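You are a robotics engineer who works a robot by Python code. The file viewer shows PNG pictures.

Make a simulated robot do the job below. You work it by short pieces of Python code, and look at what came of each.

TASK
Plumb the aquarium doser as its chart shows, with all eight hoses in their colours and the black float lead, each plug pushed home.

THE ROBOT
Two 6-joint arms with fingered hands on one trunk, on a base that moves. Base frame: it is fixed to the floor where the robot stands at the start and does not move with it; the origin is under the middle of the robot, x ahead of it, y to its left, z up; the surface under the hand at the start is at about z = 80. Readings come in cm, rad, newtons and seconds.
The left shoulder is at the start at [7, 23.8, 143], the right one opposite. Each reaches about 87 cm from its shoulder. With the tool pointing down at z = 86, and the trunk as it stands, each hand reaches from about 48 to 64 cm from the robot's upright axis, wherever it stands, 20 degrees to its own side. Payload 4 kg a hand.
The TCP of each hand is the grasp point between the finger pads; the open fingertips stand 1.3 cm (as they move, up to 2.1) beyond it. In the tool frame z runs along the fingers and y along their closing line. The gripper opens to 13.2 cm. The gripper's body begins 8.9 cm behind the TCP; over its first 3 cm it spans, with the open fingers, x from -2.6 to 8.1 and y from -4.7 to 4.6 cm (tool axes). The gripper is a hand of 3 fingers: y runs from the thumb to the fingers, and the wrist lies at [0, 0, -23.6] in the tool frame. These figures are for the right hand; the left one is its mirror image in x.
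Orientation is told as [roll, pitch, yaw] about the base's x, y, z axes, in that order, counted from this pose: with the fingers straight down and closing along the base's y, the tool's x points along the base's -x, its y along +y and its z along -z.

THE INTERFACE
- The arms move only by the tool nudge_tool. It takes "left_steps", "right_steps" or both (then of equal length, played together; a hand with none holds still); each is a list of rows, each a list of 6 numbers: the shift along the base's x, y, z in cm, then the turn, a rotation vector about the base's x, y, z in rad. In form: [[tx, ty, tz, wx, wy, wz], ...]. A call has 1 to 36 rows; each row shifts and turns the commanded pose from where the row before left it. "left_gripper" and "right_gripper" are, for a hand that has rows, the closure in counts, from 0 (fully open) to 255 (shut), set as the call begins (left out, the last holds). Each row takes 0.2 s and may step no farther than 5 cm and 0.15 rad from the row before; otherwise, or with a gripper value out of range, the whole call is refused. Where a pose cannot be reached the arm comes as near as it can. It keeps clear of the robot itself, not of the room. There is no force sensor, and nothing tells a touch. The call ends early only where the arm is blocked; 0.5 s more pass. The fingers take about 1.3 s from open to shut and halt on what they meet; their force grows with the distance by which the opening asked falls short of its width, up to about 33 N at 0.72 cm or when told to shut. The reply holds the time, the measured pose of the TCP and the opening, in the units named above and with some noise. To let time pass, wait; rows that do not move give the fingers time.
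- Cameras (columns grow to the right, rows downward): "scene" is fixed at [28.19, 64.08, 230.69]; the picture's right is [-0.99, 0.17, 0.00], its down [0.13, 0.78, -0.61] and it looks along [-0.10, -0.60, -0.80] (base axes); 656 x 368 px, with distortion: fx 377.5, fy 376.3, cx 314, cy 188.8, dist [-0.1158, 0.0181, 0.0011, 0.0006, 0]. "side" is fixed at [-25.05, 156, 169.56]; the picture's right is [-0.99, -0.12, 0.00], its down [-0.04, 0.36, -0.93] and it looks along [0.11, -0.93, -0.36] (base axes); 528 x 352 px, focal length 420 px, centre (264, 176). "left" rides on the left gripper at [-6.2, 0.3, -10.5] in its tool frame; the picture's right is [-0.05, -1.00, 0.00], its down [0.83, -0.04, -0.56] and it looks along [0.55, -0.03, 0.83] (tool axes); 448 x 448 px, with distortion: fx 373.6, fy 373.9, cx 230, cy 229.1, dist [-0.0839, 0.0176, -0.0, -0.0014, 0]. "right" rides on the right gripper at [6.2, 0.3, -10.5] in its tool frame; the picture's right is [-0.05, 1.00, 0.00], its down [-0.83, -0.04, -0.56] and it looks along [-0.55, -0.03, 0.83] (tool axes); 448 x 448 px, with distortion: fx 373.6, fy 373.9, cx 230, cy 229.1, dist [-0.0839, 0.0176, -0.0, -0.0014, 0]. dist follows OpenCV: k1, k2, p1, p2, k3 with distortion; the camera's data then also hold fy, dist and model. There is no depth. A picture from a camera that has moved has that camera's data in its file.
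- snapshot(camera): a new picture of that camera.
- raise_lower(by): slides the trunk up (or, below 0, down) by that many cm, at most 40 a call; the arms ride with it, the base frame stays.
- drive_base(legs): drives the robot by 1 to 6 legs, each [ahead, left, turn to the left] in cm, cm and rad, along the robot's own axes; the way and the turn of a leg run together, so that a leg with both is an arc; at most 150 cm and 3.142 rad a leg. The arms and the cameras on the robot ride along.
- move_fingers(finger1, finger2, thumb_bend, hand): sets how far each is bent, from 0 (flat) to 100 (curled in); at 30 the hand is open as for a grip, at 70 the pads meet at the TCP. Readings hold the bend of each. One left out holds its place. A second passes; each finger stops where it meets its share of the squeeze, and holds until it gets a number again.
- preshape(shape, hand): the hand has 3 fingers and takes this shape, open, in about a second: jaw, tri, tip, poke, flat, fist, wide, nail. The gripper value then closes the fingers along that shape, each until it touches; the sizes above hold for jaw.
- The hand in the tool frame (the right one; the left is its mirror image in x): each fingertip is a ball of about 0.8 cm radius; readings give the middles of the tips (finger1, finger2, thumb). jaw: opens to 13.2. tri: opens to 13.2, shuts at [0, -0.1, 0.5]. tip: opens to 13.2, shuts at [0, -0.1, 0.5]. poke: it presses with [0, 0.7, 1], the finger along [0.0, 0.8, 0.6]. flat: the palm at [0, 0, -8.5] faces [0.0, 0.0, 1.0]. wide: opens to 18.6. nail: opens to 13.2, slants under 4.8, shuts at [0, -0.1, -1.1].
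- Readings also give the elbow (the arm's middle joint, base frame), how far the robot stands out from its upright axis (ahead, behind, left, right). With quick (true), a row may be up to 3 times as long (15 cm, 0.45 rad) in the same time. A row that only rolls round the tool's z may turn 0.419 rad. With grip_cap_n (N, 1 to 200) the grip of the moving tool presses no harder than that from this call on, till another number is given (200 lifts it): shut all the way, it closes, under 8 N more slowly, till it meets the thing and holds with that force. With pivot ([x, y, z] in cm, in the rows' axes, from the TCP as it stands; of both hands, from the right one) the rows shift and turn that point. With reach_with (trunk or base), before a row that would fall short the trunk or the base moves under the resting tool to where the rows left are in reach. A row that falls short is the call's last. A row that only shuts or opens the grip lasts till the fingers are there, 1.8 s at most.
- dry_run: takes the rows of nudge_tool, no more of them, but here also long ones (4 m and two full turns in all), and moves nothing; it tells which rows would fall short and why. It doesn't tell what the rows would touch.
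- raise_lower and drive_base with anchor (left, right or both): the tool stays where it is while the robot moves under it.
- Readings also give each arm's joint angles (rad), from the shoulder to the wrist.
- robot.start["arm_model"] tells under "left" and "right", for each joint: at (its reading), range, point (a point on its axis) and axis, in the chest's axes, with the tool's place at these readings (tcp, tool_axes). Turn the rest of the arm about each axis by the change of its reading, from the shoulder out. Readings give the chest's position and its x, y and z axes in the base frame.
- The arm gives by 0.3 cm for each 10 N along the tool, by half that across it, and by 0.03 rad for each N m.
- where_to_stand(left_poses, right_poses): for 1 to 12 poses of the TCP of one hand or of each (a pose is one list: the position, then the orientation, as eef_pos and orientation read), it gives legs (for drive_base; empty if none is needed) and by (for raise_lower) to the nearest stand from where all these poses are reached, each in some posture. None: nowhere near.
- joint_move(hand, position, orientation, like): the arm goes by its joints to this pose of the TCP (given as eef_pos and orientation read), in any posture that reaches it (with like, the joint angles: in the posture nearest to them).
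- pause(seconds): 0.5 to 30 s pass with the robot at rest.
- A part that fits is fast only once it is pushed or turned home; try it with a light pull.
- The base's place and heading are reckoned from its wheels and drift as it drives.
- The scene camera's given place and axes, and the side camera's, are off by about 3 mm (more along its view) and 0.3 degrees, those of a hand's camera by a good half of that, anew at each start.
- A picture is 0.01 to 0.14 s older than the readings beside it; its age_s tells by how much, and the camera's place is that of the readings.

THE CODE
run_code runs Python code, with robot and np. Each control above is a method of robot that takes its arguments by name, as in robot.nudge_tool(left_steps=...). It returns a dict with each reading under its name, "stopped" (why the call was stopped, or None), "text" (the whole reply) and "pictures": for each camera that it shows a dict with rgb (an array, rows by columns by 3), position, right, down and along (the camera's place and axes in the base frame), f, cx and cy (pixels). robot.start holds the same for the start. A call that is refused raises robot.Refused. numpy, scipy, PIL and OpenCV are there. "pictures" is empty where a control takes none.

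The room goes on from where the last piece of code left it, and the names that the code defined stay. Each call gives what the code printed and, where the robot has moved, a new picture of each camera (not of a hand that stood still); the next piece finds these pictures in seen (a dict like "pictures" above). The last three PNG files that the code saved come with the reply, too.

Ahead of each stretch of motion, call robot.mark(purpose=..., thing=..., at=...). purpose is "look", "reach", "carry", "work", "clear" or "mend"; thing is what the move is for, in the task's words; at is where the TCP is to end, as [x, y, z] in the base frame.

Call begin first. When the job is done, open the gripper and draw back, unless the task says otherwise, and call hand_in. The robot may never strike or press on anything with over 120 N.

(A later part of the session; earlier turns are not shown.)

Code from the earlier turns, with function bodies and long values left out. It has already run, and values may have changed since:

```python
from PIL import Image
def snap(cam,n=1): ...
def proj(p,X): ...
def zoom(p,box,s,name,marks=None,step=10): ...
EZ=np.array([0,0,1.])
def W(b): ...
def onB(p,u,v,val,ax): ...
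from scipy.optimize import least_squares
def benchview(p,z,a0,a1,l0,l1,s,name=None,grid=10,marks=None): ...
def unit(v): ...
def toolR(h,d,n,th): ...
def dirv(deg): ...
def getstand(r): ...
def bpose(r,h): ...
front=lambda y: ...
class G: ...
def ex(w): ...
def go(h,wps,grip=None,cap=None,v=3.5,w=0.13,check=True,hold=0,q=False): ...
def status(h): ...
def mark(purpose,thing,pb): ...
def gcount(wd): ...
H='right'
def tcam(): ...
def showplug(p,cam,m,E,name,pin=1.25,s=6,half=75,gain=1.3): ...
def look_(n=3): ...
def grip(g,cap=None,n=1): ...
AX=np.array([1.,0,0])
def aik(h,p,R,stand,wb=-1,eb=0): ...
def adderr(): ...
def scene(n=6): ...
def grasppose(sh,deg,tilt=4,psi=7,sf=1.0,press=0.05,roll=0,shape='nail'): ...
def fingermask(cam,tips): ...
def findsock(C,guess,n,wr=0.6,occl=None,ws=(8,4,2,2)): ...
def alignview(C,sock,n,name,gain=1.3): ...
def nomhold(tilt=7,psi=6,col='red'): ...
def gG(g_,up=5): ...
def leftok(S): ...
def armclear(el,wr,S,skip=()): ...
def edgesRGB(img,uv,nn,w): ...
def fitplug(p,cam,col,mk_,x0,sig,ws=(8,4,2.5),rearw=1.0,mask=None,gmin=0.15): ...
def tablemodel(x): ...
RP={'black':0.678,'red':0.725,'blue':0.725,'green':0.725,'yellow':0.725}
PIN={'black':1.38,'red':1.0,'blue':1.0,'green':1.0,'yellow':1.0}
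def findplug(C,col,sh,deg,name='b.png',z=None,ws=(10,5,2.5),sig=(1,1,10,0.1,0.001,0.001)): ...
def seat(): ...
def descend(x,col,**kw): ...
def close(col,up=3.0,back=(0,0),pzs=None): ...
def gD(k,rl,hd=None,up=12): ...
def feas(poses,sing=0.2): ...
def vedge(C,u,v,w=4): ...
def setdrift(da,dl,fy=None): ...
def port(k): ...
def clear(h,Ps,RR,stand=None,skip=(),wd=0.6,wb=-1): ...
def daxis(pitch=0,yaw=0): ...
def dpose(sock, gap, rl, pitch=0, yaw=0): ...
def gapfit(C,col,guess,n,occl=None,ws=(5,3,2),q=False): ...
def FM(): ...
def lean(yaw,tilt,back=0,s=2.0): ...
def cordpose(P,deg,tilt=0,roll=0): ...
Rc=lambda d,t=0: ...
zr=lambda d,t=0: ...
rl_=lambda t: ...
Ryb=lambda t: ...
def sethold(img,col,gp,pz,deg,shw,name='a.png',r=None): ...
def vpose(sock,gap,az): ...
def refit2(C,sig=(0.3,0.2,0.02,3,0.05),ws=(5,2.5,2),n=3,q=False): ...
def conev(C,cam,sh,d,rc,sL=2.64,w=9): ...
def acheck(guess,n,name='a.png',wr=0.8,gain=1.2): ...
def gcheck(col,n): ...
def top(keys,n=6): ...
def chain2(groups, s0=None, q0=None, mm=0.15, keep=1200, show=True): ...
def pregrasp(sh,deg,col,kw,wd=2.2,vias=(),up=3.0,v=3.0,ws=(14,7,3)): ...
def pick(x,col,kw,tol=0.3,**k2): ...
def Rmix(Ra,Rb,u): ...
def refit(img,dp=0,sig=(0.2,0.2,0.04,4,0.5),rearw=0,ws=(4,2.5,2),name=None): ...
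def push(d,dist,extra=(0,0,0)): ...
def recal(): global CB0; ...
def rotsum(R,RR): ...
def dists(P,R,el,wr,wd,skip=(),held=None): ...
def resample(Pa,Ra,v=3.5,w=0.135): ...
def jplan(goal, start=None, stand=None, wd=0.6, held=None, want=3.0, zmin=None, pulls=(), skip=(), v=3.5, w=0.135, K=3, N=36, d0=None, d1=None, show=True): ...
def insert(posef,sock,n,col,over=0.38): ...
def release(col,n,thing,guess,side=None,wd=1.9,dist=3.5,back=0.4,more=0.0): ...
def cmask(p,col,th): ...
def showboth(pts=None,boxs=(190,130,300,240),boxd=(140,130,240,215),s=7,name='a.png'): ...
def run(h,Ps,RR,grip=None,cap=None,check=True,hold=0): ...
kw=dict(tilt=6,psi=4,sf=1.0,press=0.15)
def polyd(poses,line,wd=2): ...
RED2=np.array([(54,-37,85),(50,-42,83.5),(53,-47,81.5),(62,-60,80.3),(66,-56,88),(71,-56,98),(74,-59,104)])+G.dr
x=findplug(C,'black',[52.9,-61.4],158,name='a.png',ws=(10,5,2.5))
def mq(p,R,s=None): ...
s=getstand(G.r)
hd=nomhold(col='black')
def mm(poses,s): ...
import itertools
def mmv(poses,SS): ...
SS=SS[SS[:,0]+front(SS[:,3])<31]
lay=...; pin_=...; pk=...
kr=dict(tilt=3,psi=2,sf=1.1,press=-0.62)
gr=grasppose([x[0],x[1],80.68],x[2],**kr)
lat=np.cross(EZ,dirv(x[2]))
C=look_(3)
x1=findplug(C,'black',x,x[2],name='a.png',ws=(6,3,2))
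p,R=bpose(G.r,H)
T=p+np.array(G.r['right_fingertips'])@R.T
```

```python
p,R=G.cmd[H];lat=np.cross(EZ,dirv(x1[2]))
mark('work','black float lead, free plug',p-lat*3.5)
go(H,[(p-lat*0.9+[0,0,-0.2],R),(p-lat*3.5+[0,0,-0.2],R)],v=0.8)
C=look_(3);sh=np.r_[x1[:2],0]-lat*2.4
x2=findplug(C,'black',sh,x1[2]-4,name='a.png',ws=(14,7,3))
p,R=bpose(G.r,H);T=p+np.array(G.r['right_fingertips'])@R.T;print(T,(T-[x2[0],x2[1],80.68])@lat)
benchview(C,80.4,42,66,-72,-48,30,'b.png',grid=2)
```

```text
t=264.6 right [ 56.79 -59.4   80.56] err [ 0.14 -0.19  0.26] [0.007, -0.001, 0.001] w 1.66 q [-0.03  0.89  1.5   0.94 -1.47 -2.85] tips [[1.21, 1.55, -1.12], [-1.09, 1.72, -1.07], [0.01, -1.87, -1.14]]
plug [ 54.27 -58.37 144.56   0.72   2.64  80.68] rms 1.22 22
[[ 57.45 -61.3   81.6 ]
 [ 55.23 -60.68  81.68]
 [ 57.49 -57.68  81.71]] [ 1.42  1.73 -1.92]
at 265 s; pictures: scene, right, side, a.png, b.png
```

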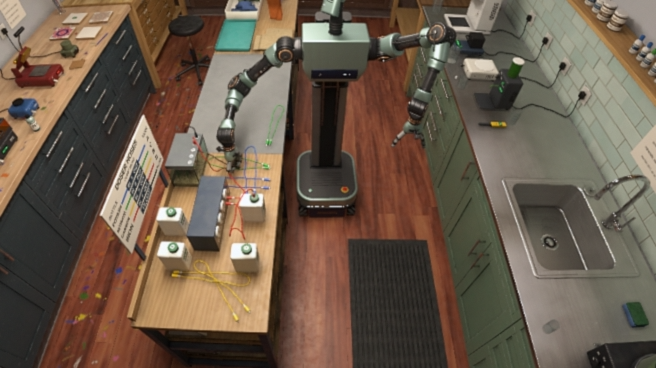

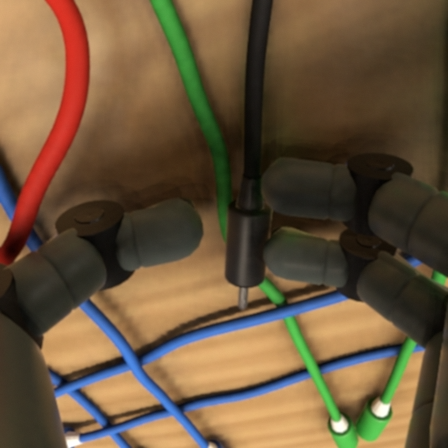

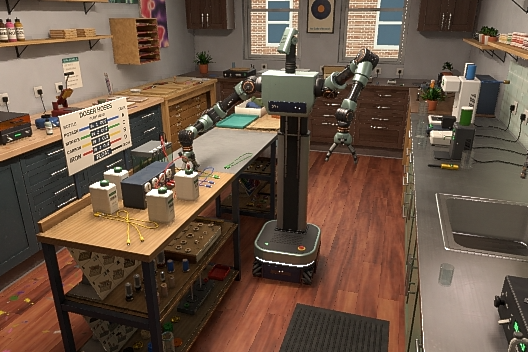

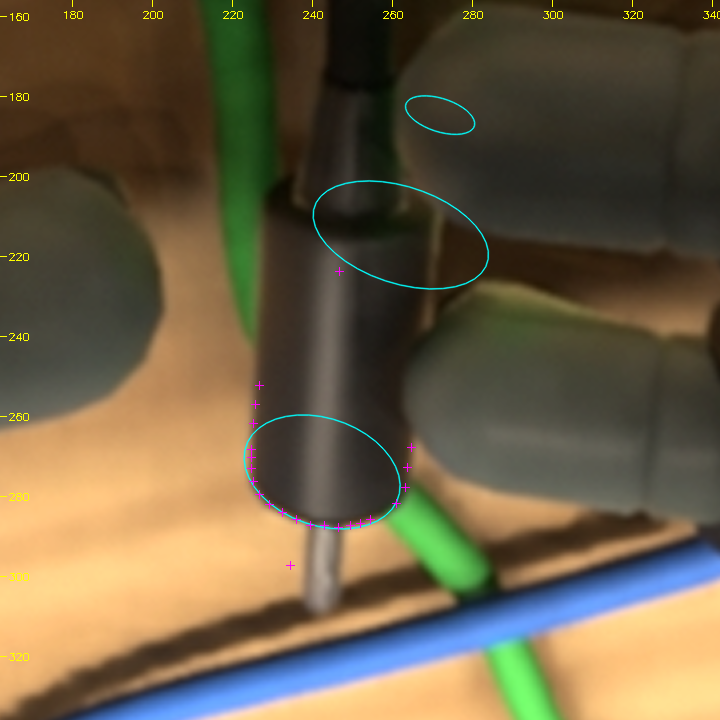

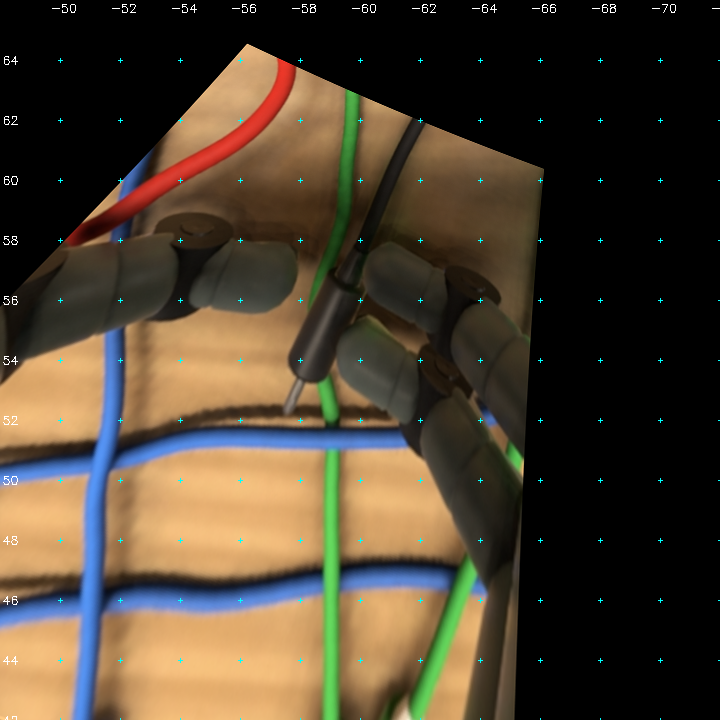

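```python
def fit3(C,col,sh,deg,z,name='a.png',ws=(8,4,2.5,2),sigz=0.4,sigp=5):
    mk=lambda y:(W(y[:3]),W(dirv(y[3])*np.cos(np.radians(y[4]))+EZ*np.sin(np.radians(y[4]))),y[5],2.64)
    y,E,e=fitplug(C,C,col,mk,[sh[0],sh[1],z,deg,0,RP[col]],(1,1,sigz,6,sigp,0.002),ws=ws,rearw=0,mask=fingermask(tcam(),G.r['right_fingertips']))
    print('fit3',y,'rms %.2f'%e,len(E));G.im=showplug(C,C,mk(y),E,name,pin=PIN[col]-0.1,half=90,s=4,gain=1.4);return y
C=look_(8)
for z0 in (80.9,81.3):
    y=fit3(C,'black',onB(C,242.5,273,z0,2),155,z0)
print(bpose(G.r,H)[0],np.mean([bpose(snap('right',1)['r'],H)[0] for i in range(6)],0))
p,R=bpose(G.r,H);T=p+np.array(G.r['right_fingertips'])@R.T;print(T,(T-y[:3])@np.cross(EZ,dirv(y[3])),(y[:3]-T)@dirv(y[3]))
```

```text
fit3 [ 54.28 -58.43  80.83 154.84   7.35   0.68] rms 0.25 33
fit3 [ 54.29 -58.44  80.84 154.86   7.5    0.68] rms 0.26 34
Traceback (most recent call last):
  File "code194", line 8, in <module>
    print(bpose(G.r,H)[0],np.mean([bpose(snap('right',1)['r'],H)[0] for i in range(6)],0))
                                   ~~~~~^^^^^^^^^^^^^^^^^^^^^^^^
  File "code13", line 38, in bpose
    p,R=pose(r,h);return B(p),RB.T@R
        ~~~~^^^^^
  File "code8", line 6, in pose
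    def pose(r,h): return np.array(r[h+'_eef_pos'],float),ori2R(r[h+'_orientation'])
                                   ~^^^^^^^^^^^^^^
KeyError: 'right_eef_pos'
at 265 s; pictures: a.png
```

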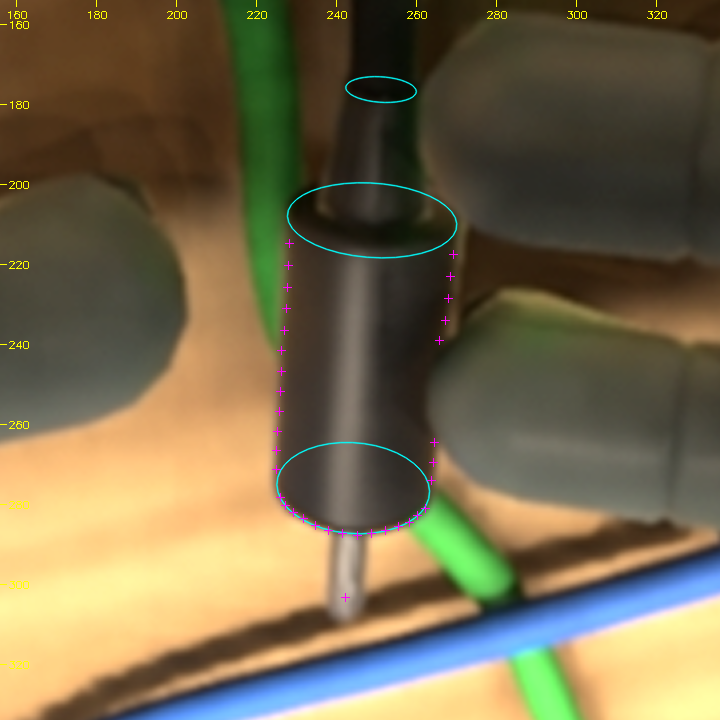

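```python
def grasp3(sh,deg,pitch,tilt=5,psi=4,sf=1.0,above=0.27,roll=0):
    d=dirv(deg)*np.cos(np.radians(pitch))+EZ*np.sin(np.radians(pitch));lat=np.cross(EZ,dirv(deg));n=np.cross(d,lat)
    R=ex(d*np.radians(roll))@toolR(H,dirv(deg+psi),EZ,np.radians(tilt+pitch))
    f=R@[-1.25,1.15,-1.08];m=R@[0,0.05,-1.08]
    return np.array(sh,float)-d*(sf+f@d)-lat*(m@lat)+n*(above-m@n)-G.off,R
G.off=np.array([0.14,-0.2,0.1])
shb=onB(C,244,276,81.15,2);print(shb)
for tilt in (1,2.5,4):
    g=grasp3(shb,155,7,tilt,4);T=g[0]+G.off+np.array(G.r['right_fingertips'])@g[1].T
    print(tilt,g[0],mq(*g),mq(g[0]+[0,0,3],g[1]),T[:,2],clear(H,[g[0]],[g[1]],wd=1.7,skip=('table',)),polyd([g],RED2))
print(G.cmd[H][0])
```

```text
[ 54.55 -58.52  81.15]
1 [ 56.27 -59.15  79.98] ([-0.14, 0.98, 1.52, 1.13, -1.34, -2.84], 0.17) ([-0.19, 1.09, 1.59, 1.22, -1.32, -2.78], 0.23) [81.02 81.3  81.21] {'rD': (-1.6, 0, 28), 'pD': (2.9, 0, 30)} [0.1]
2.5 [ 56.24 -59.14  79.99] ([-0.15, 0.99, 1.5, 1.17, -1.32, -2.86], 0.15) ([-0.2, 1.1, 1.58, 1.26, -1.3, -2.79], 0.21) [80.99 81.32 81.21] {'rD': (-2.0, 0, 28), 'pD': (2.3, 0, 30)} [0.1]
4 [ 56.22 -59.13  79.99] ([-0.15, 1.0, 1.49, 1.21, -1.3, -2.88], 0.13) ([-0.21, 1.12, 1.56, 1.3, -1.28, -2.82], 0.19) [80.96 81.35 81.21] {'rD': (-2.3, 0, 28), 'pD': (1.8, 0, 30)} [0.1]
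[ 56.64 -59.21  80.3 ]
at 265 s; pictures: none, as the robot has not moved
```

```python
g=grasp3(shb,155,7,2.5,4,above=0.25);G.gp=g
mark('reach','black float lead, free plug',g[0])
go(H,[g],v=0.5,w=0.06)
C=look_(6);y=fit3(C,'black',shb,155,81.0,name='b.png')
p,R=bpose(G.r,H);T=p+np.array(G.r['right_fingertips'])@R.T;print(T,(T-y[:3])@np.cross(EZ,dirv(y[3])),(y[:3]-T)@dirv(y[3]))
```

```text
t=265.4 right [ 56.35 -59.4   80.02] err [ 0.11 -0.27  0.05] [0.005, -0.005, 0.001] w 1.65 q [-0.06  0.92  1.45  1.09 -1.39 -2.89] tips [[1.21, 1.55, -1.12], [-1.25, 1.62, -1.03], [0.01, -1.87, -1.14]]
fit3 [ 54.56 -58.55  81.35 149.7    4.79   0.68] rms 0.19 38
[[ 57.08 -61.35  80.92]
 [ 54.77 -60.54  81.23]
 [ 57.2  -57.73  81.16]] [ 1.15  1.61 -2.04] [3.58 1.18 1.86]
at 265 s; pictures: scene, right, side, b.png
```

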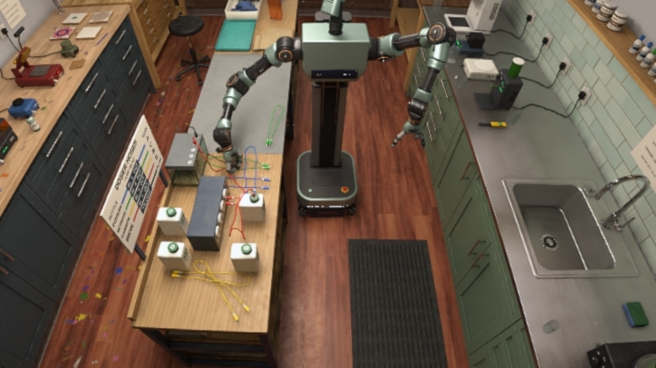

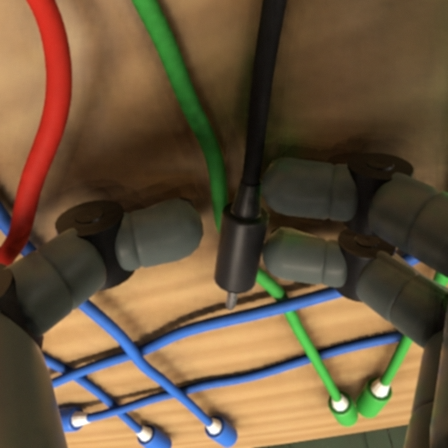

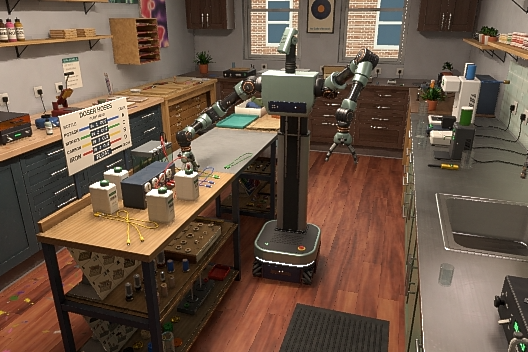

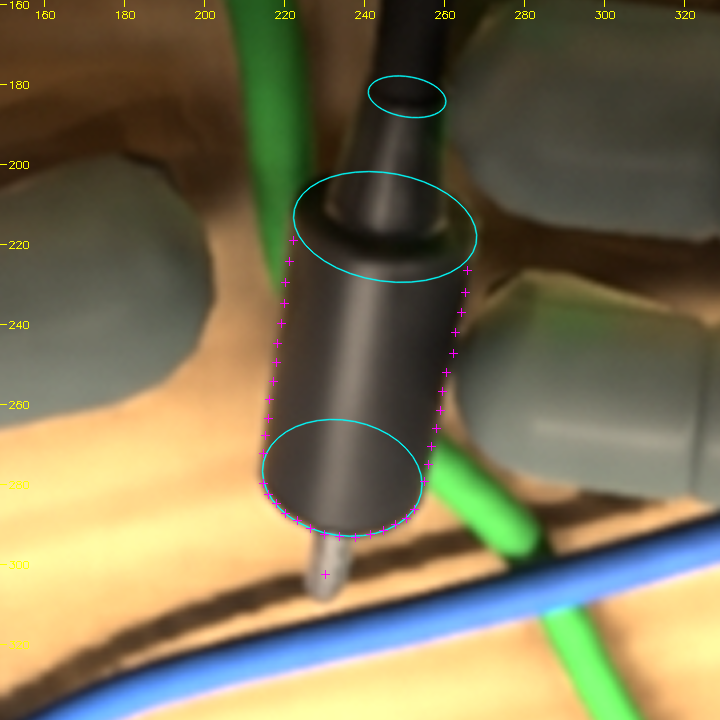

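```python
grip(255,6);G.Cc=look_(4);p,R=G.cmd[H]
mark('carry','black float lead to doser FLOAT',port('float')+[-3,0,0])
run(H,np.array([p+[0,0,0.5],p+[0,0,1.2],p+[0,0,2.1],p+[0,0,3]]),np.array([R]*4),grip=255,cap=200);status(H);adderr()
G.Ch=look_(8)
Image.fromarray(np.hstack([zoom(np.clip(c['rgb']*1.5,0,255).astype(np.uint8),(170,150,310,330),5,None) for c in (G.Cc,G.Ch)])).save('a.png')
```

```text
t=266.4 right [ 56.34 -59.38  80.05] err [ 0.1  -0.25  0.08] [0.005, -0.007, 0.001] w 0.78 q [-0.06  0.92  1.45  1.09 -1.39 -2.89] tips [[1.22, 1.14, -1.06], [-1.24, 1.2, -1.05], [0.05, -1.4, -1.23]]
t=267.7 right [ 56.21 -59.41  82.98] err [-0.03 -0.27  0.01] [0.003, 0.003, 0.002] w 0.49 q [-0.09  1.01  1.52  1.18 -1.4  -2.83] tips [[1.2, 0.96, -1.24], [-1.18, 1.11, -1.1], [-0.07, -1.17, -1.36]]
at 268 s; pictures: scene, right, side, a.png
```

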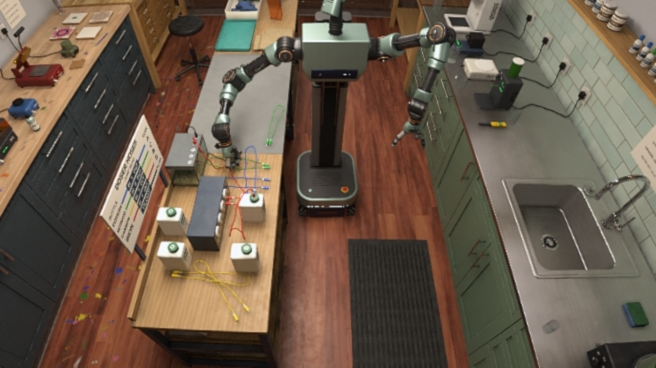

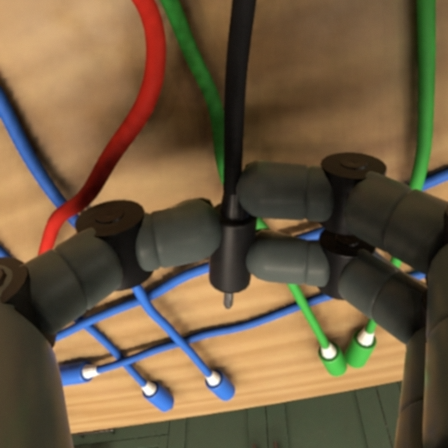

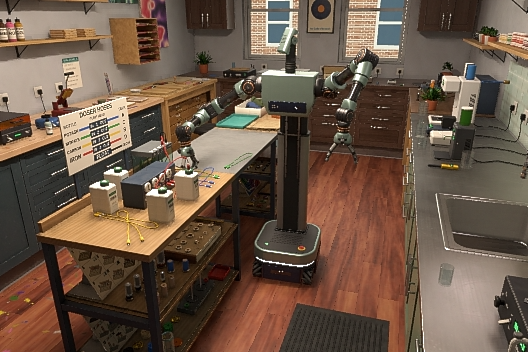

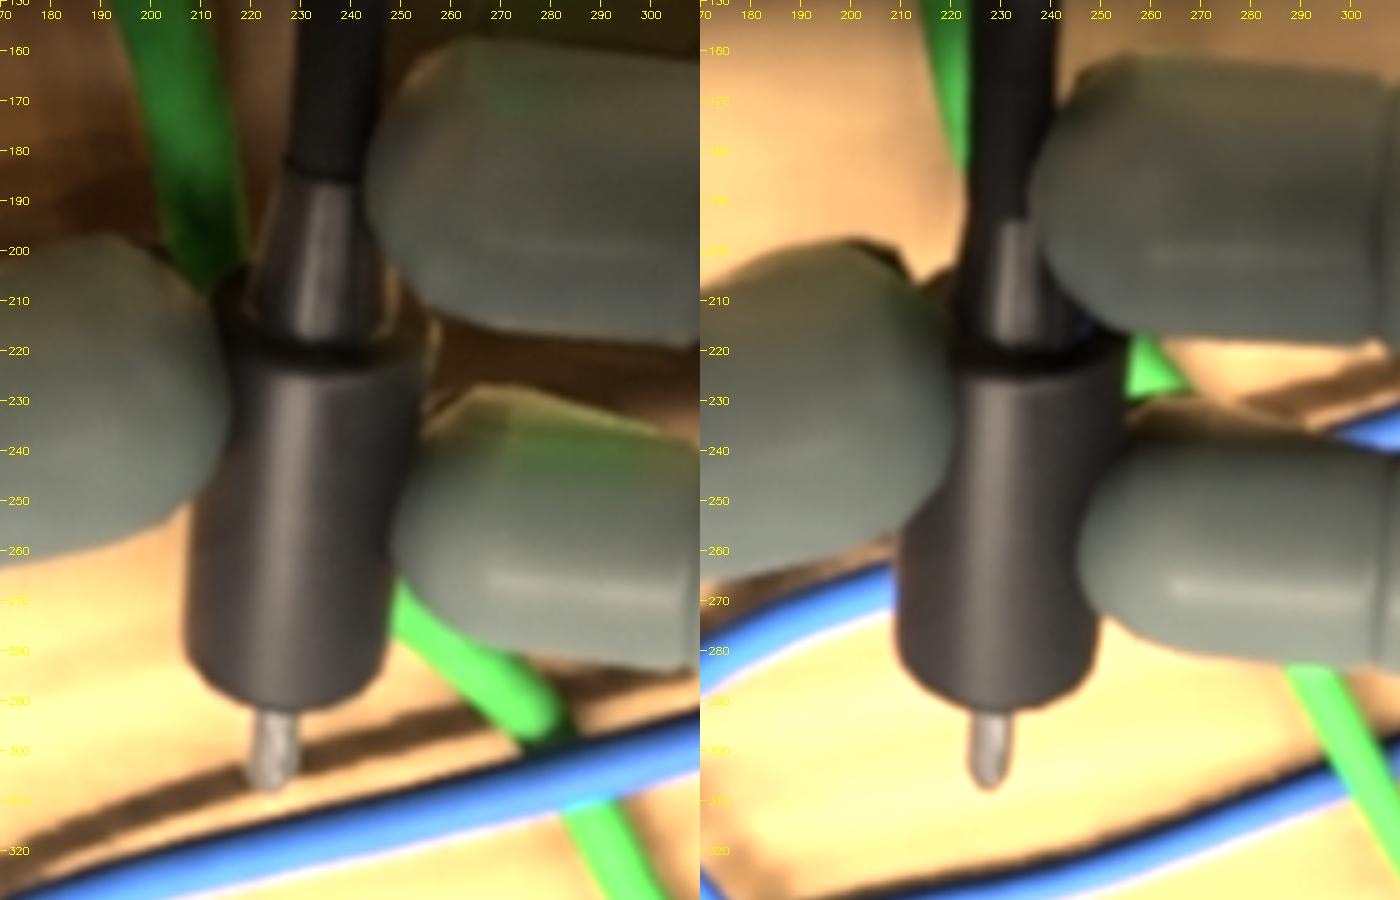

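```python
def fitT(C,col,sh0,d0,n0,sig=(0.3,0.3,0.12,5,4),name='a.png',rearw=0.0,ws=(8,4,2.5,2),r=None):
    cam=tcam();cam['rgb']=C['rgb'];e2=np.cross(n0,d0);r=r or RP[col]
    def mk(y):
        a,b=np.radians(y[3:5]);return sh0+d0*y[0]+e2*y[1]+n0*y[2],(d0*np.cos(a)+e2*np.sin(a))*np.cos(b)+n0*np.sin(b),r+y[5],2.64
    y,E,e=fitplug(cam,cam,col,mk,np.zeros(6),tuple(sig)+(0.015,),ws=ws,rearw=rearw,mask=fingermask(cam,G.r['right_fingertips']),gmin=0.1)
    m=mk(y);print('fitT',np.round(y,2),'rms %.2f n %d'%(e,len(E)),m[0],np.round(m[1],3))
    G.hold=dict(sh=m[0],d=m[1],n=unit(n0-m[1]*(n0@m[1])),r=r,pin=PIN[col],col=col,L=2.64);seat()
    if name: Image.fromarray(showplug(cam,cam,m,E,None,pin=PIN[col],half=80,s=6,gain=1.8)).save(name)
    return y
nh=nomhold(4,5);print(nh)
y=fitT(G.Ch,'black',nh['sh']+nh['d']*0.1,nh['d'],nh['n'])
y=fitT(G.Ch,'black',nh['sh']+nh['d']*0.1,nh['d'],nh['n'],rearw=1,name='b.png')
```

```text
{'sh': array([-2.16, -0.19, -0.6 ]), 'd': array([-0.99, -0.09,  0.07]), 'n': array([-0.07,  0.  , -1.  ]), 'r': 0.678, 'pin': 0.9, 'col': 'red', 'L': 2.64}
fitT [ 0.13 -0.06  0.08 -0.78 -0.42  0.01] rms 0.26 n 22 [-2.39 -0.27 -0.67] [-0.99 -0.1   0.08]
tips s [3.73 1.38 2.27] above [0.3  0.34 0.51] yaw 5.8 tilt 4.4
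fitT [-0.04 -0.07  0.34 -1.9   9.38 -0.  ] rms 0.36 n 27 [-2.24 -0.27 -0.94] [-0.99 -0.12 -0.09]
tips s [3.52 1.2  2.  ] above [0.65 0.29 0.61] yaw 6.8 tilt -5.4
at 268 s; pictures: a.png, b.png
```

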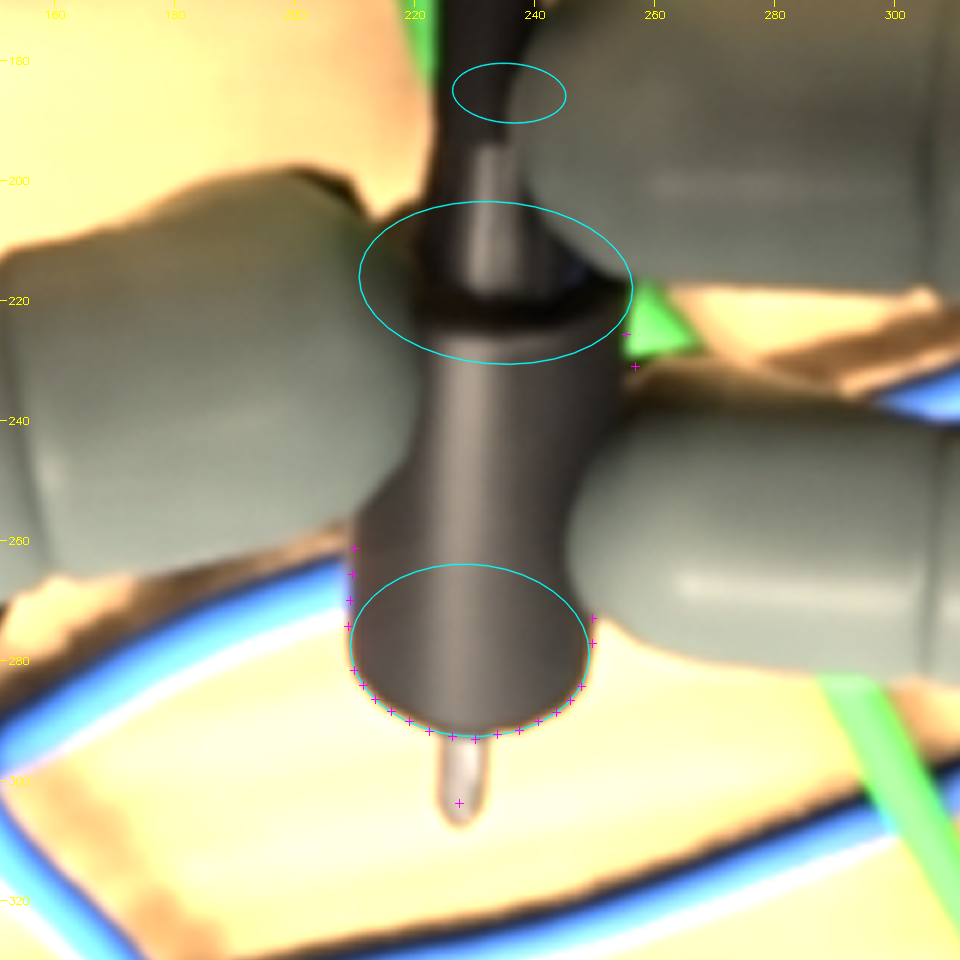

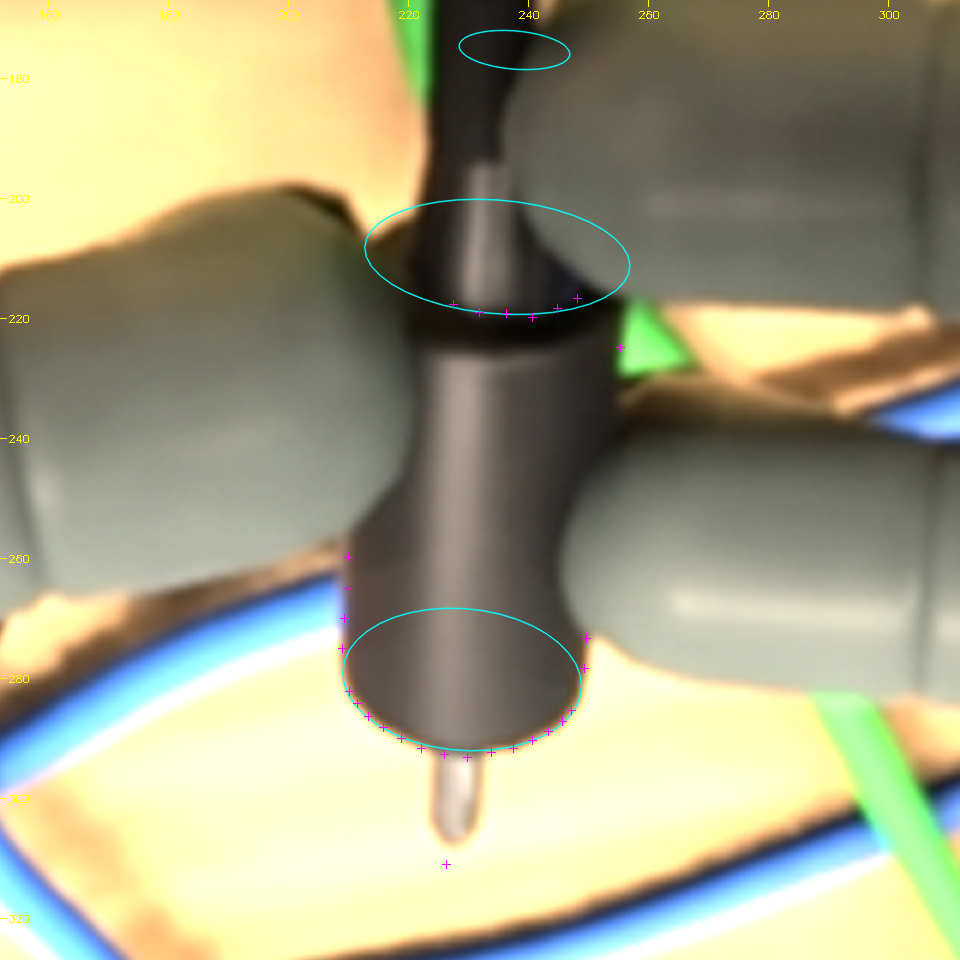

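```python
y=fitT(G.Ch,'black',nh['sh']+nh['d']*0.1,nh['d'],nh['n'],name=None)
setdrift(-0.8,-0.5,0.0)
goal=dpose(port('float')+[0,0,0.6],2.2,-6);print(goal[0],mq(*goal))
Ps,RR=jplan(goal,held=G.hold,want=2.5,skip=('rD','pD'),zmin=lambda t:83+6.5*np.clip(t*4,0,1)*np.clip((1-t)*4+0.3,0,1),pulls=[(0.4,np.array([52,-55,89.5]),0.5),(0.75,np.array([51,-45,90]),0.5)],d0=[-0.3,0,1],d1=[0.4,0,-1],K=4)
print(polyd(list(zip(Ps,RR)),RED2,0.6))
```

```text
fitT [ 0.13 -0.06  0.08 -0.78 -0.42  0.01] rms 0.26 n 22 [-2.39 -0.27 -0.67] [-0.99 -0.1   0.08]
tips s [3.73 1.38 2.27] above [0.3  0.34 0.51] yaw 5.8 tilt 4.4
[ 51.49 -41.07  84.85] ([0.53, 0.47, 1.2, 0.36, -1.62, -0.26], 0.38)
rows 21 minmargin 0.29@15 maxstep 0.17 endq [ 0.53  0.47  1.2   0.36 -1.62 -0.26] elbowz 105 {'FR': (2.4, 20, 8), 'heads': (3.51, 20, 9)} rot 154 of 153 
   [[56, -59, 84], [55, -59, 87], [54, -58, 89], [53, -56, 90], [52, -54, 90], [52, -52, 90], [52, -49, 90], [51, -45, 90], [50, -42, 89], [51, -41, 87], [51, -41, 85]]
[4.  5.6 6.5 7.  7.4 7.7 8.  8.4 8.7 9.  9.1 8.8 8.3 7.7 7.  6.3 5.5 4.4 3.  1.5 0.9]
at 268 s; pictures: none, as the robot has not moved
```

```python
goal=dpose(port('float')+[0,0,2.2],1.6,-6)
Ps,RR=jplan(goal,held=G.hold,want=2.5,skip=('rD','pD'),zmin=lambda t:83+6.5*np.clip(t*4,0,1)*np.clip((1-t)*4+0.5,0,1),pulls=[(0.4,np.array([52,-55,89.5]),0.5),(0.75,np.array([51,-46,90]),0.5)],d0=[-0.3,0,1],d1=[0.4,0,-1],K=4)
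if G.pm>0.1 and G.pc>1:
    run(H,Ps,RR);status(H);G.errs=[];adderr()
    C=look_(6);refit(C,name='b.png');seat();zoom(C,(0,0,448,448),2,'c.png',step=50,marks=proj(C,W([port('float'),port('out4')])))
    S=scene(6);zoom(S,(170,110,290,230),8,'a.png')
```

```text
rows 21 minmargin 0.30@16 maxstep 0.17 endq [ 0.54  0.5   1.22  0.38 -1.66 -0.26] elbowz 106 {'FR': (2.5, 20, 8), 'doser': (3.5, 20, 1), 'heads': (2.79, 20, 5)} rot 154 of 153 
   [[56, -59, 84], [55, -59, 87], [54, -58, 89], [53, -56, 90], [52, -54, 90], [52, -53, 90], [52, -50, 90], [51, -46, 90], [51, -43, 90], [51, -41, 88], [52, -41, 86]]
t=272.3 right [ 52.26 -41.38  86.77] err [ 0.18 -0.31  0.32] [-0.005, -0.005, 0.001] w 0.5 q [ 0.61  0.46  1.11  0.32 -1.63 -0.3 ] tips [[1.2, 0.96, -1.24], [-1.18, 1.11, -1.1], [-0.07, -1.17, -1.36]]
refit [ 0.05  0.03  0.    0.24 -0.01 -0.02] rms 0.35 n 23 sh [-2.45 -0.24 -0.66] d [-0.99 -0.1   0.08]
tips s [3.78 1.42 2.32] above [0.29 0.34 0.51] yaw 5.5 tilt 4.4
at 272 s; pictures: scene, right, side, b.png, c.png, a.png
```

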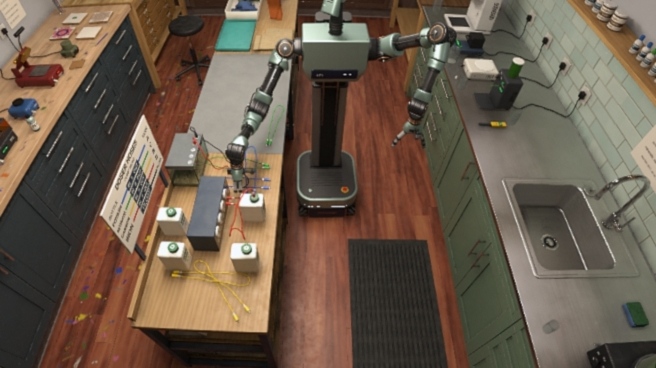

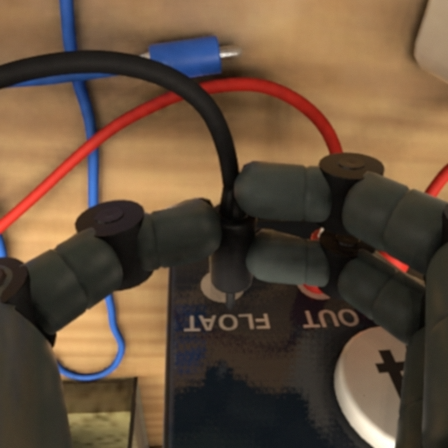

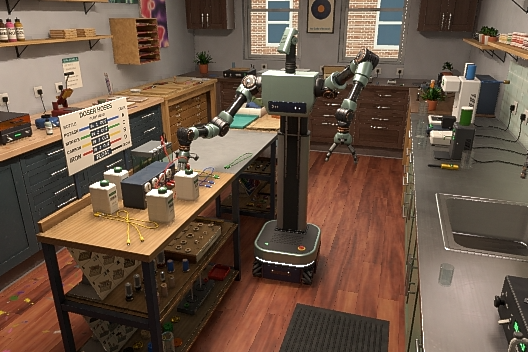

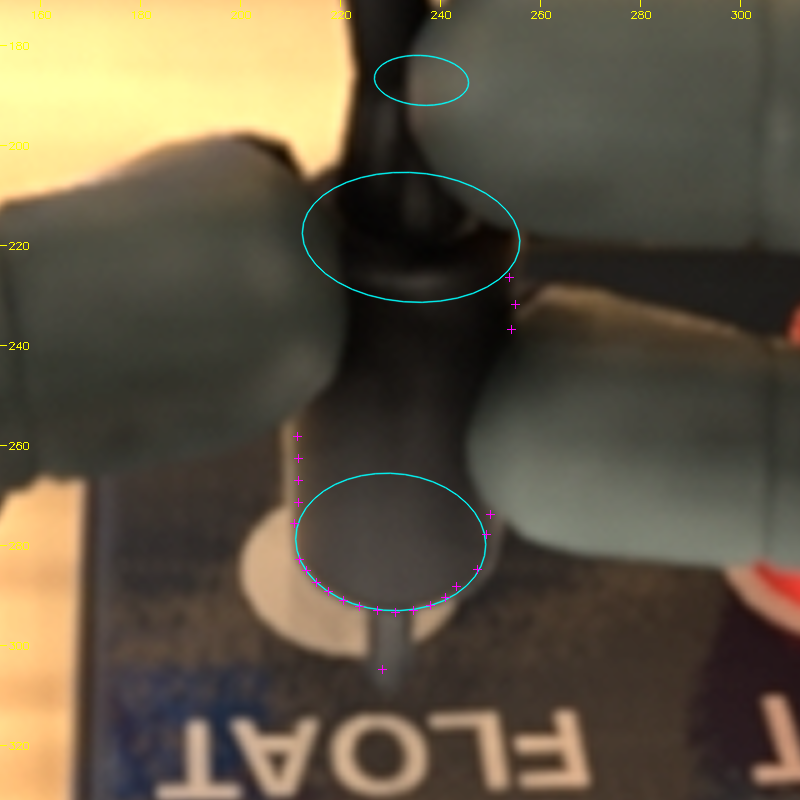

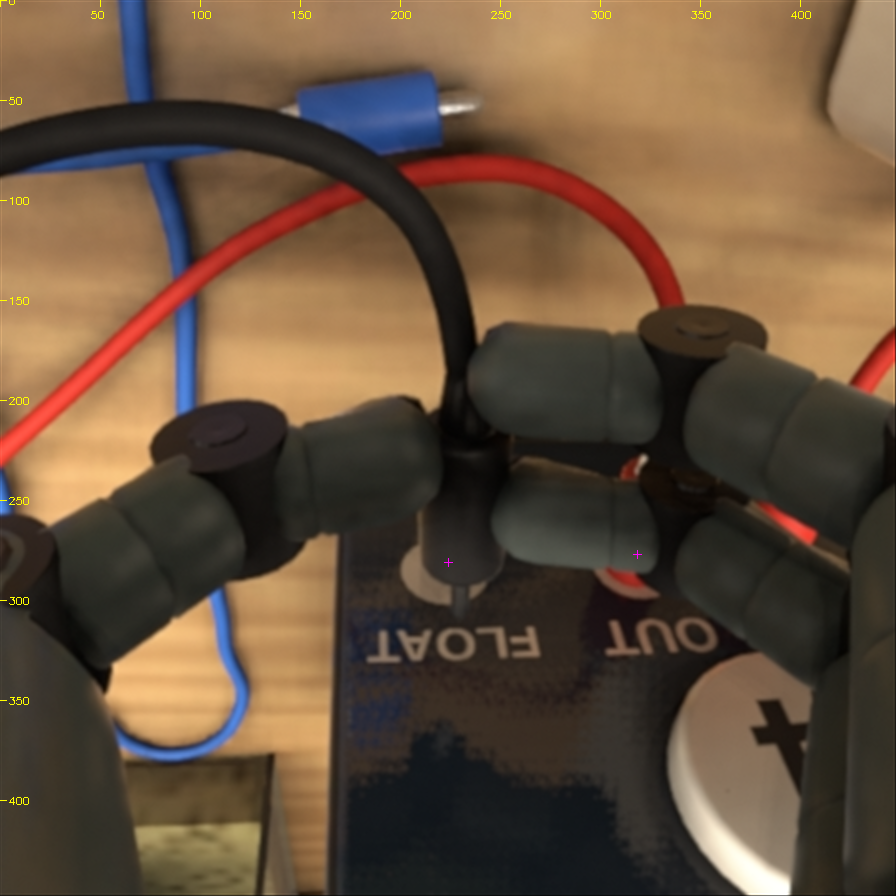

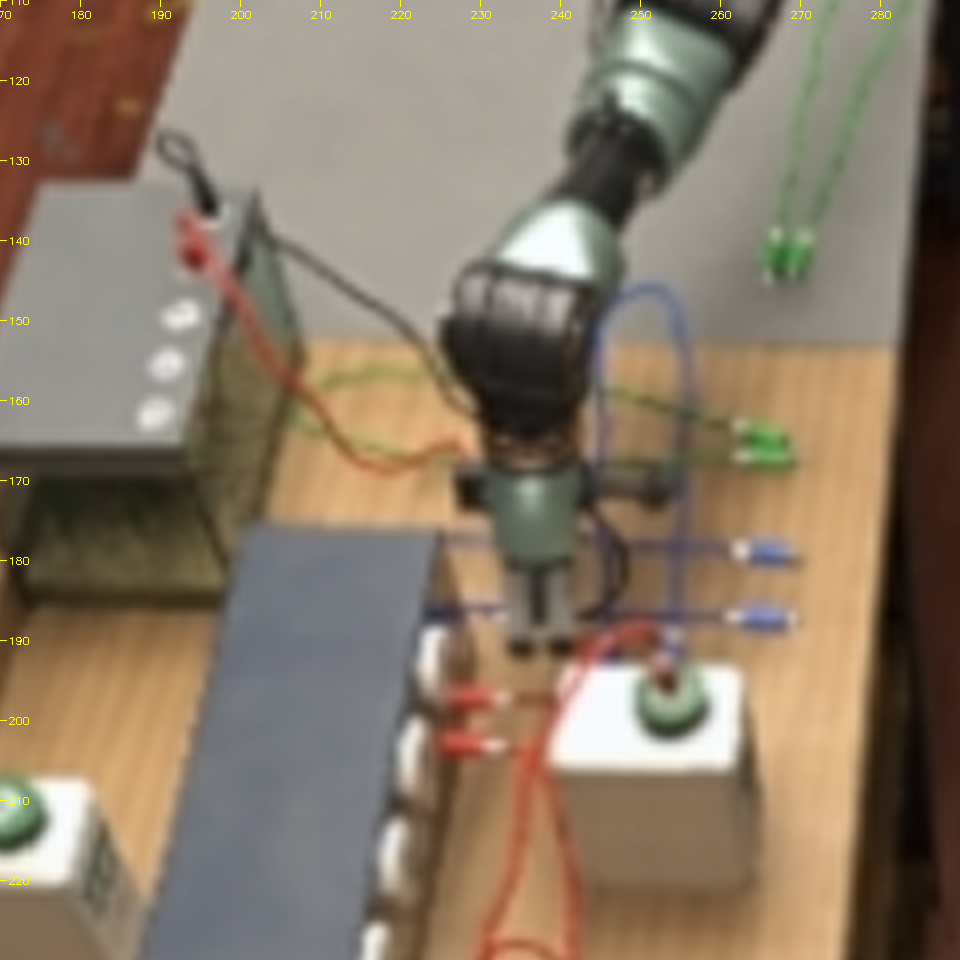

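```python
y=fitT(G.Ch,'black',nh['sh']+nh['d']*0.1,nh['d'],nh['n'],name=None);G.hold0=dict(G.hold)
def plugocc():
    hd=G.hold;cam=tcam();c0=proj(cam,hd['sh']);rad=373.6*hd['r']/((hd['sh']-cam['position'])@cam['along']);fm_=FM();pt=proj(cam,hd['sh']+hd['d']*hd['pin'])
    return lambda uv:fm_(uv)*~((np.abs(uv[:,0]-c0[0])<rad+2)&(uv[:,1]<c0[1]+rad*0.75*np.sqrt(np.clip(1-((uv[:,0]-c0[0])/(rad+2))**2,0,1))+3))*~((np.abs(uv[:,0]-pt[0])<8)&(uv[:,1]<pt[1]+7))
g0=onB(C,222,286,57.4,0);print(g0)
sk,E=findsock(C,g0,-AX,occl=plugocc(),ws=(5,3,2,2));print(sk)
alignview(C,sk,-AX,'a.png',gain=1.5)
for uv in ((168,300),(165,440)): print(onB(C,*uv,sk[0],0))
```

```text
fitT [ 0.13 -0.06  0.08 -0.78 -0.42  0.01] rms 0.26 n 22 [-2.39 -0.27 -0.67] [-0.99 -0.1   0.08]
tips s [3.73 1.38 2.27] above [0.3  0.34 0.51] yaw 5.8 tilt 4.4
[ 57.4  -41.45  85.39]
ring [ 57.4  -41.42  85.31   1.  ] by radius [ 57.18 -41.45  85.52] res 0.09 n 21
[ 57.27 -41.44  85.43]
gap 1.28 miss [ 0.   -0.06  2.18]
[ 57.27 -43.78  86.18]
[ 57.27 -43.78  91.8 ]
at 272 s; pictures: a.png
```

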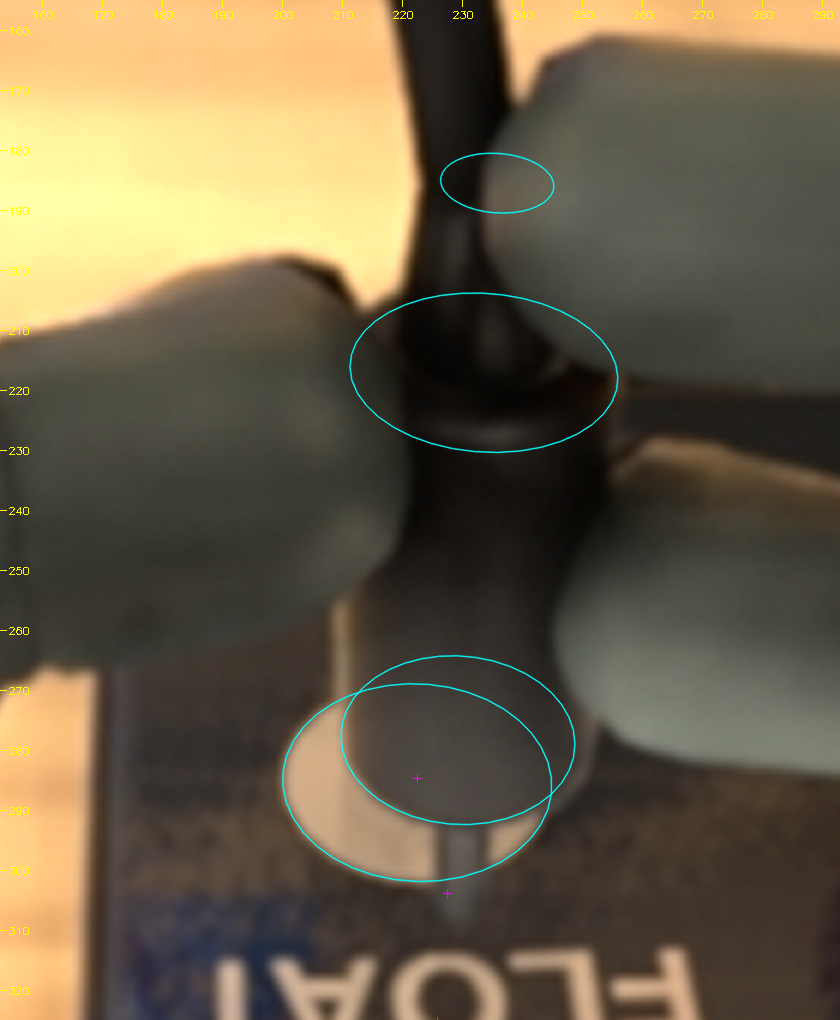

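```python
def manual(upin,ucone):
    hd=dict(G.hold);cam=tcam();e2=np.cross(hd['n'],hd['d'])
    def f(y):
        d=unit(hd['d']+e2*y[1]);sh=hd['sh']+e2*y[0];return [proj(cam,sh+d*(hd['pin']-0.15))[0]-upin,proj(cam,sh-d*3.75)[0]-ucone]
    y=least_squares(f,[0,0]).x;hd['sh']=hd['sh']+e2*y[0];hd['d']=unit(hd['d']+e2*y[1]);G.hold=hd;print('manual',y);seat()
manual(229,229.5)
a_=onB(C,190,315,sk[0],0);b_=onB(C,352,308.5,a_[2],2);print(a_,b_,(b_[0]-a_[0])/(b_[1]-a_[1]))
zoom(C,(170,290,380,345),6,'b.png')
```

```text
manual [-0.01  0.05]
tips s [3.69 1.32 2.32] above [0.3  0.34 0.51] yaw 3.1 tilt 4.4
[ 57.27 -42.89  87.02] [ 57.45 -36.    87.02] 0.02573398868450972
at 272 s; pictures: b.png
```

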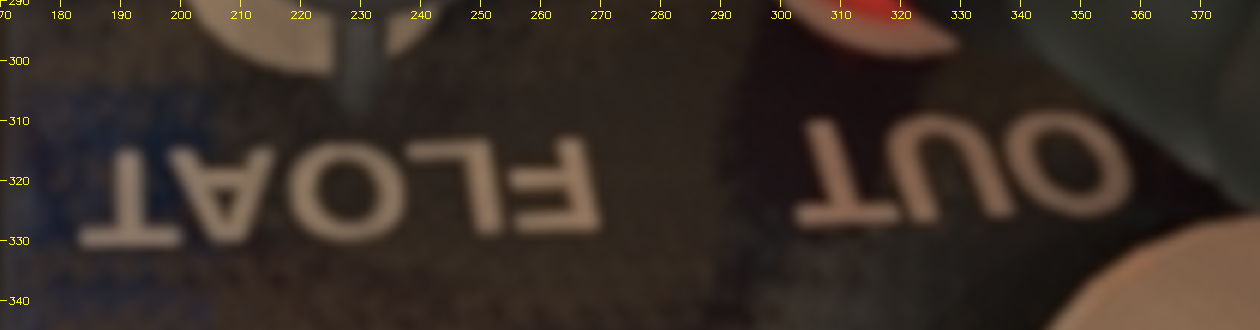

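```python
setdrift(-0.9,-0.6,-0.02)
G.off=np.array([0.18,-0.3,0.3])
posef=lambda s_,g_:dpose(s_,g_,-6)
a,b=posef(sk,1.1),posef(sk,0.5)
print(clear(H,[b[0]],[b[1]],skip=('rD','pD')))
go(H,[(a[0]+[0,0,0.5],a[1]),b],v=1.0,w=0.05);adderr()
C=look_(8);sk2,E=findsock(C,sk,-AX,occl=plugocc(),wr=0.8,ws=(5,3,2,2));print(sk2)
alignview(C,sk2,-AX,'a.png',gain=1.6)
```

```text
{'doser': (2.5, 0, 5), 'FR': (2.8, 0, 8), 'heads': (1.71, 0, 9)}
t=273.6 right [ 52.87 -41.03  84.49] err [ 0.   -0.21  0.18] [-0.009, -0.002, 0.0] w 0.5 q [ 0.63  0.45  1.    0.3  -1.56 -0.26] tips [[1.2, 0.96, -1.24], [-1.18, 1.11, -1.1], [-0.07, -1.17, -1.36]]
ring [ 57.27 -41.39  85.42   0.97] by radius [ 57.35 -41.38  85.36] res 0.14 n 43
[ 57.33 -41.38  85.37]
gap 0.65 miss [ 0.   -0.02  0.01]
at 274 s; pictures: scene, right, side, a.png
```

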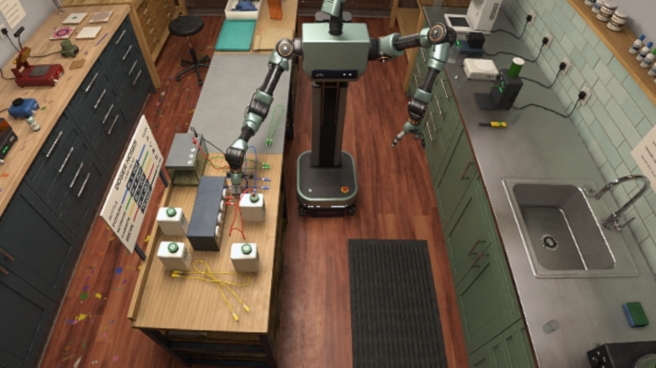

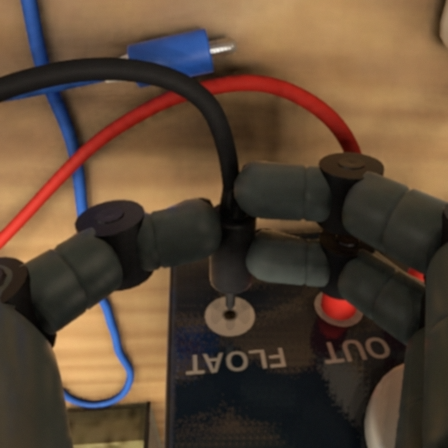

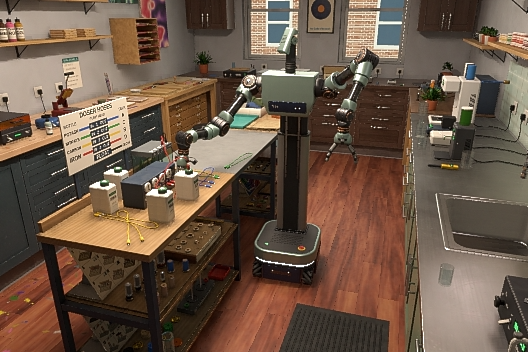

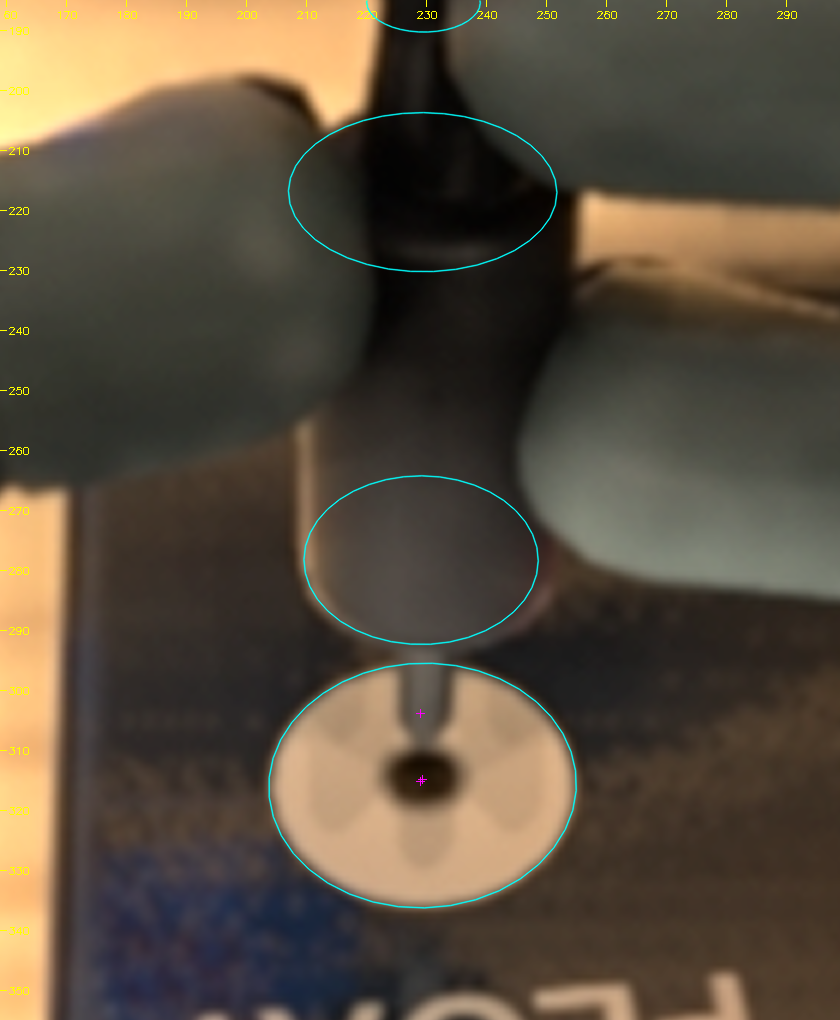

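```python
manual(229.6,232);G.hold['sh']=G.hold['sh']+G.hold['d']*0.05
mark('work','black float lead into doser FLOAT',posef(sk2,-1.4)[0])
pp=[posef(sk2,g_) for g_ in (0.25,-0.05,-0.3,-0.6)]
run(H,np.array([a for a,b in pp]),np.array([b for a,b in pp]));status(H)
C=look_(8);sk3,E=findsock(C,sk2,-AX,occl=plugocc(),wr=0.8,ws=(5,3,2,2));print(sk3)
alignview(C,sk3,-AX,'a.png',gain=1.6)
```

```text
manual [ 0.03 -0.01]
tips s [3.7  1.33 2.31] above [0.3  0.34 0.51] yaw 3.7 tilt 4.4
t=274.9 right [ 54.17 -41.22  84.62] err [ 0.11 -0.34  0.33] [-0.01, -0.003, 0.0] w 0.5 q [ 0.64  0.47  0.98  0.32 -1.55 -0.29] tips [[1.2, 0.96, -1.24], [-1.18, 1.11, -1.1], [-0.07, -1.17, -1.36]]
ring [ 57.33 -41.28  85.39   0.96] by radius [ 57.57 -41.26  85.18] res 0.13 n 33
[ 57.52 -41.27  85.22]
gap -0.41 miss [ 0.   -0.12  0.15]
at 275 s; pictures: scene, right, side, a.png
```

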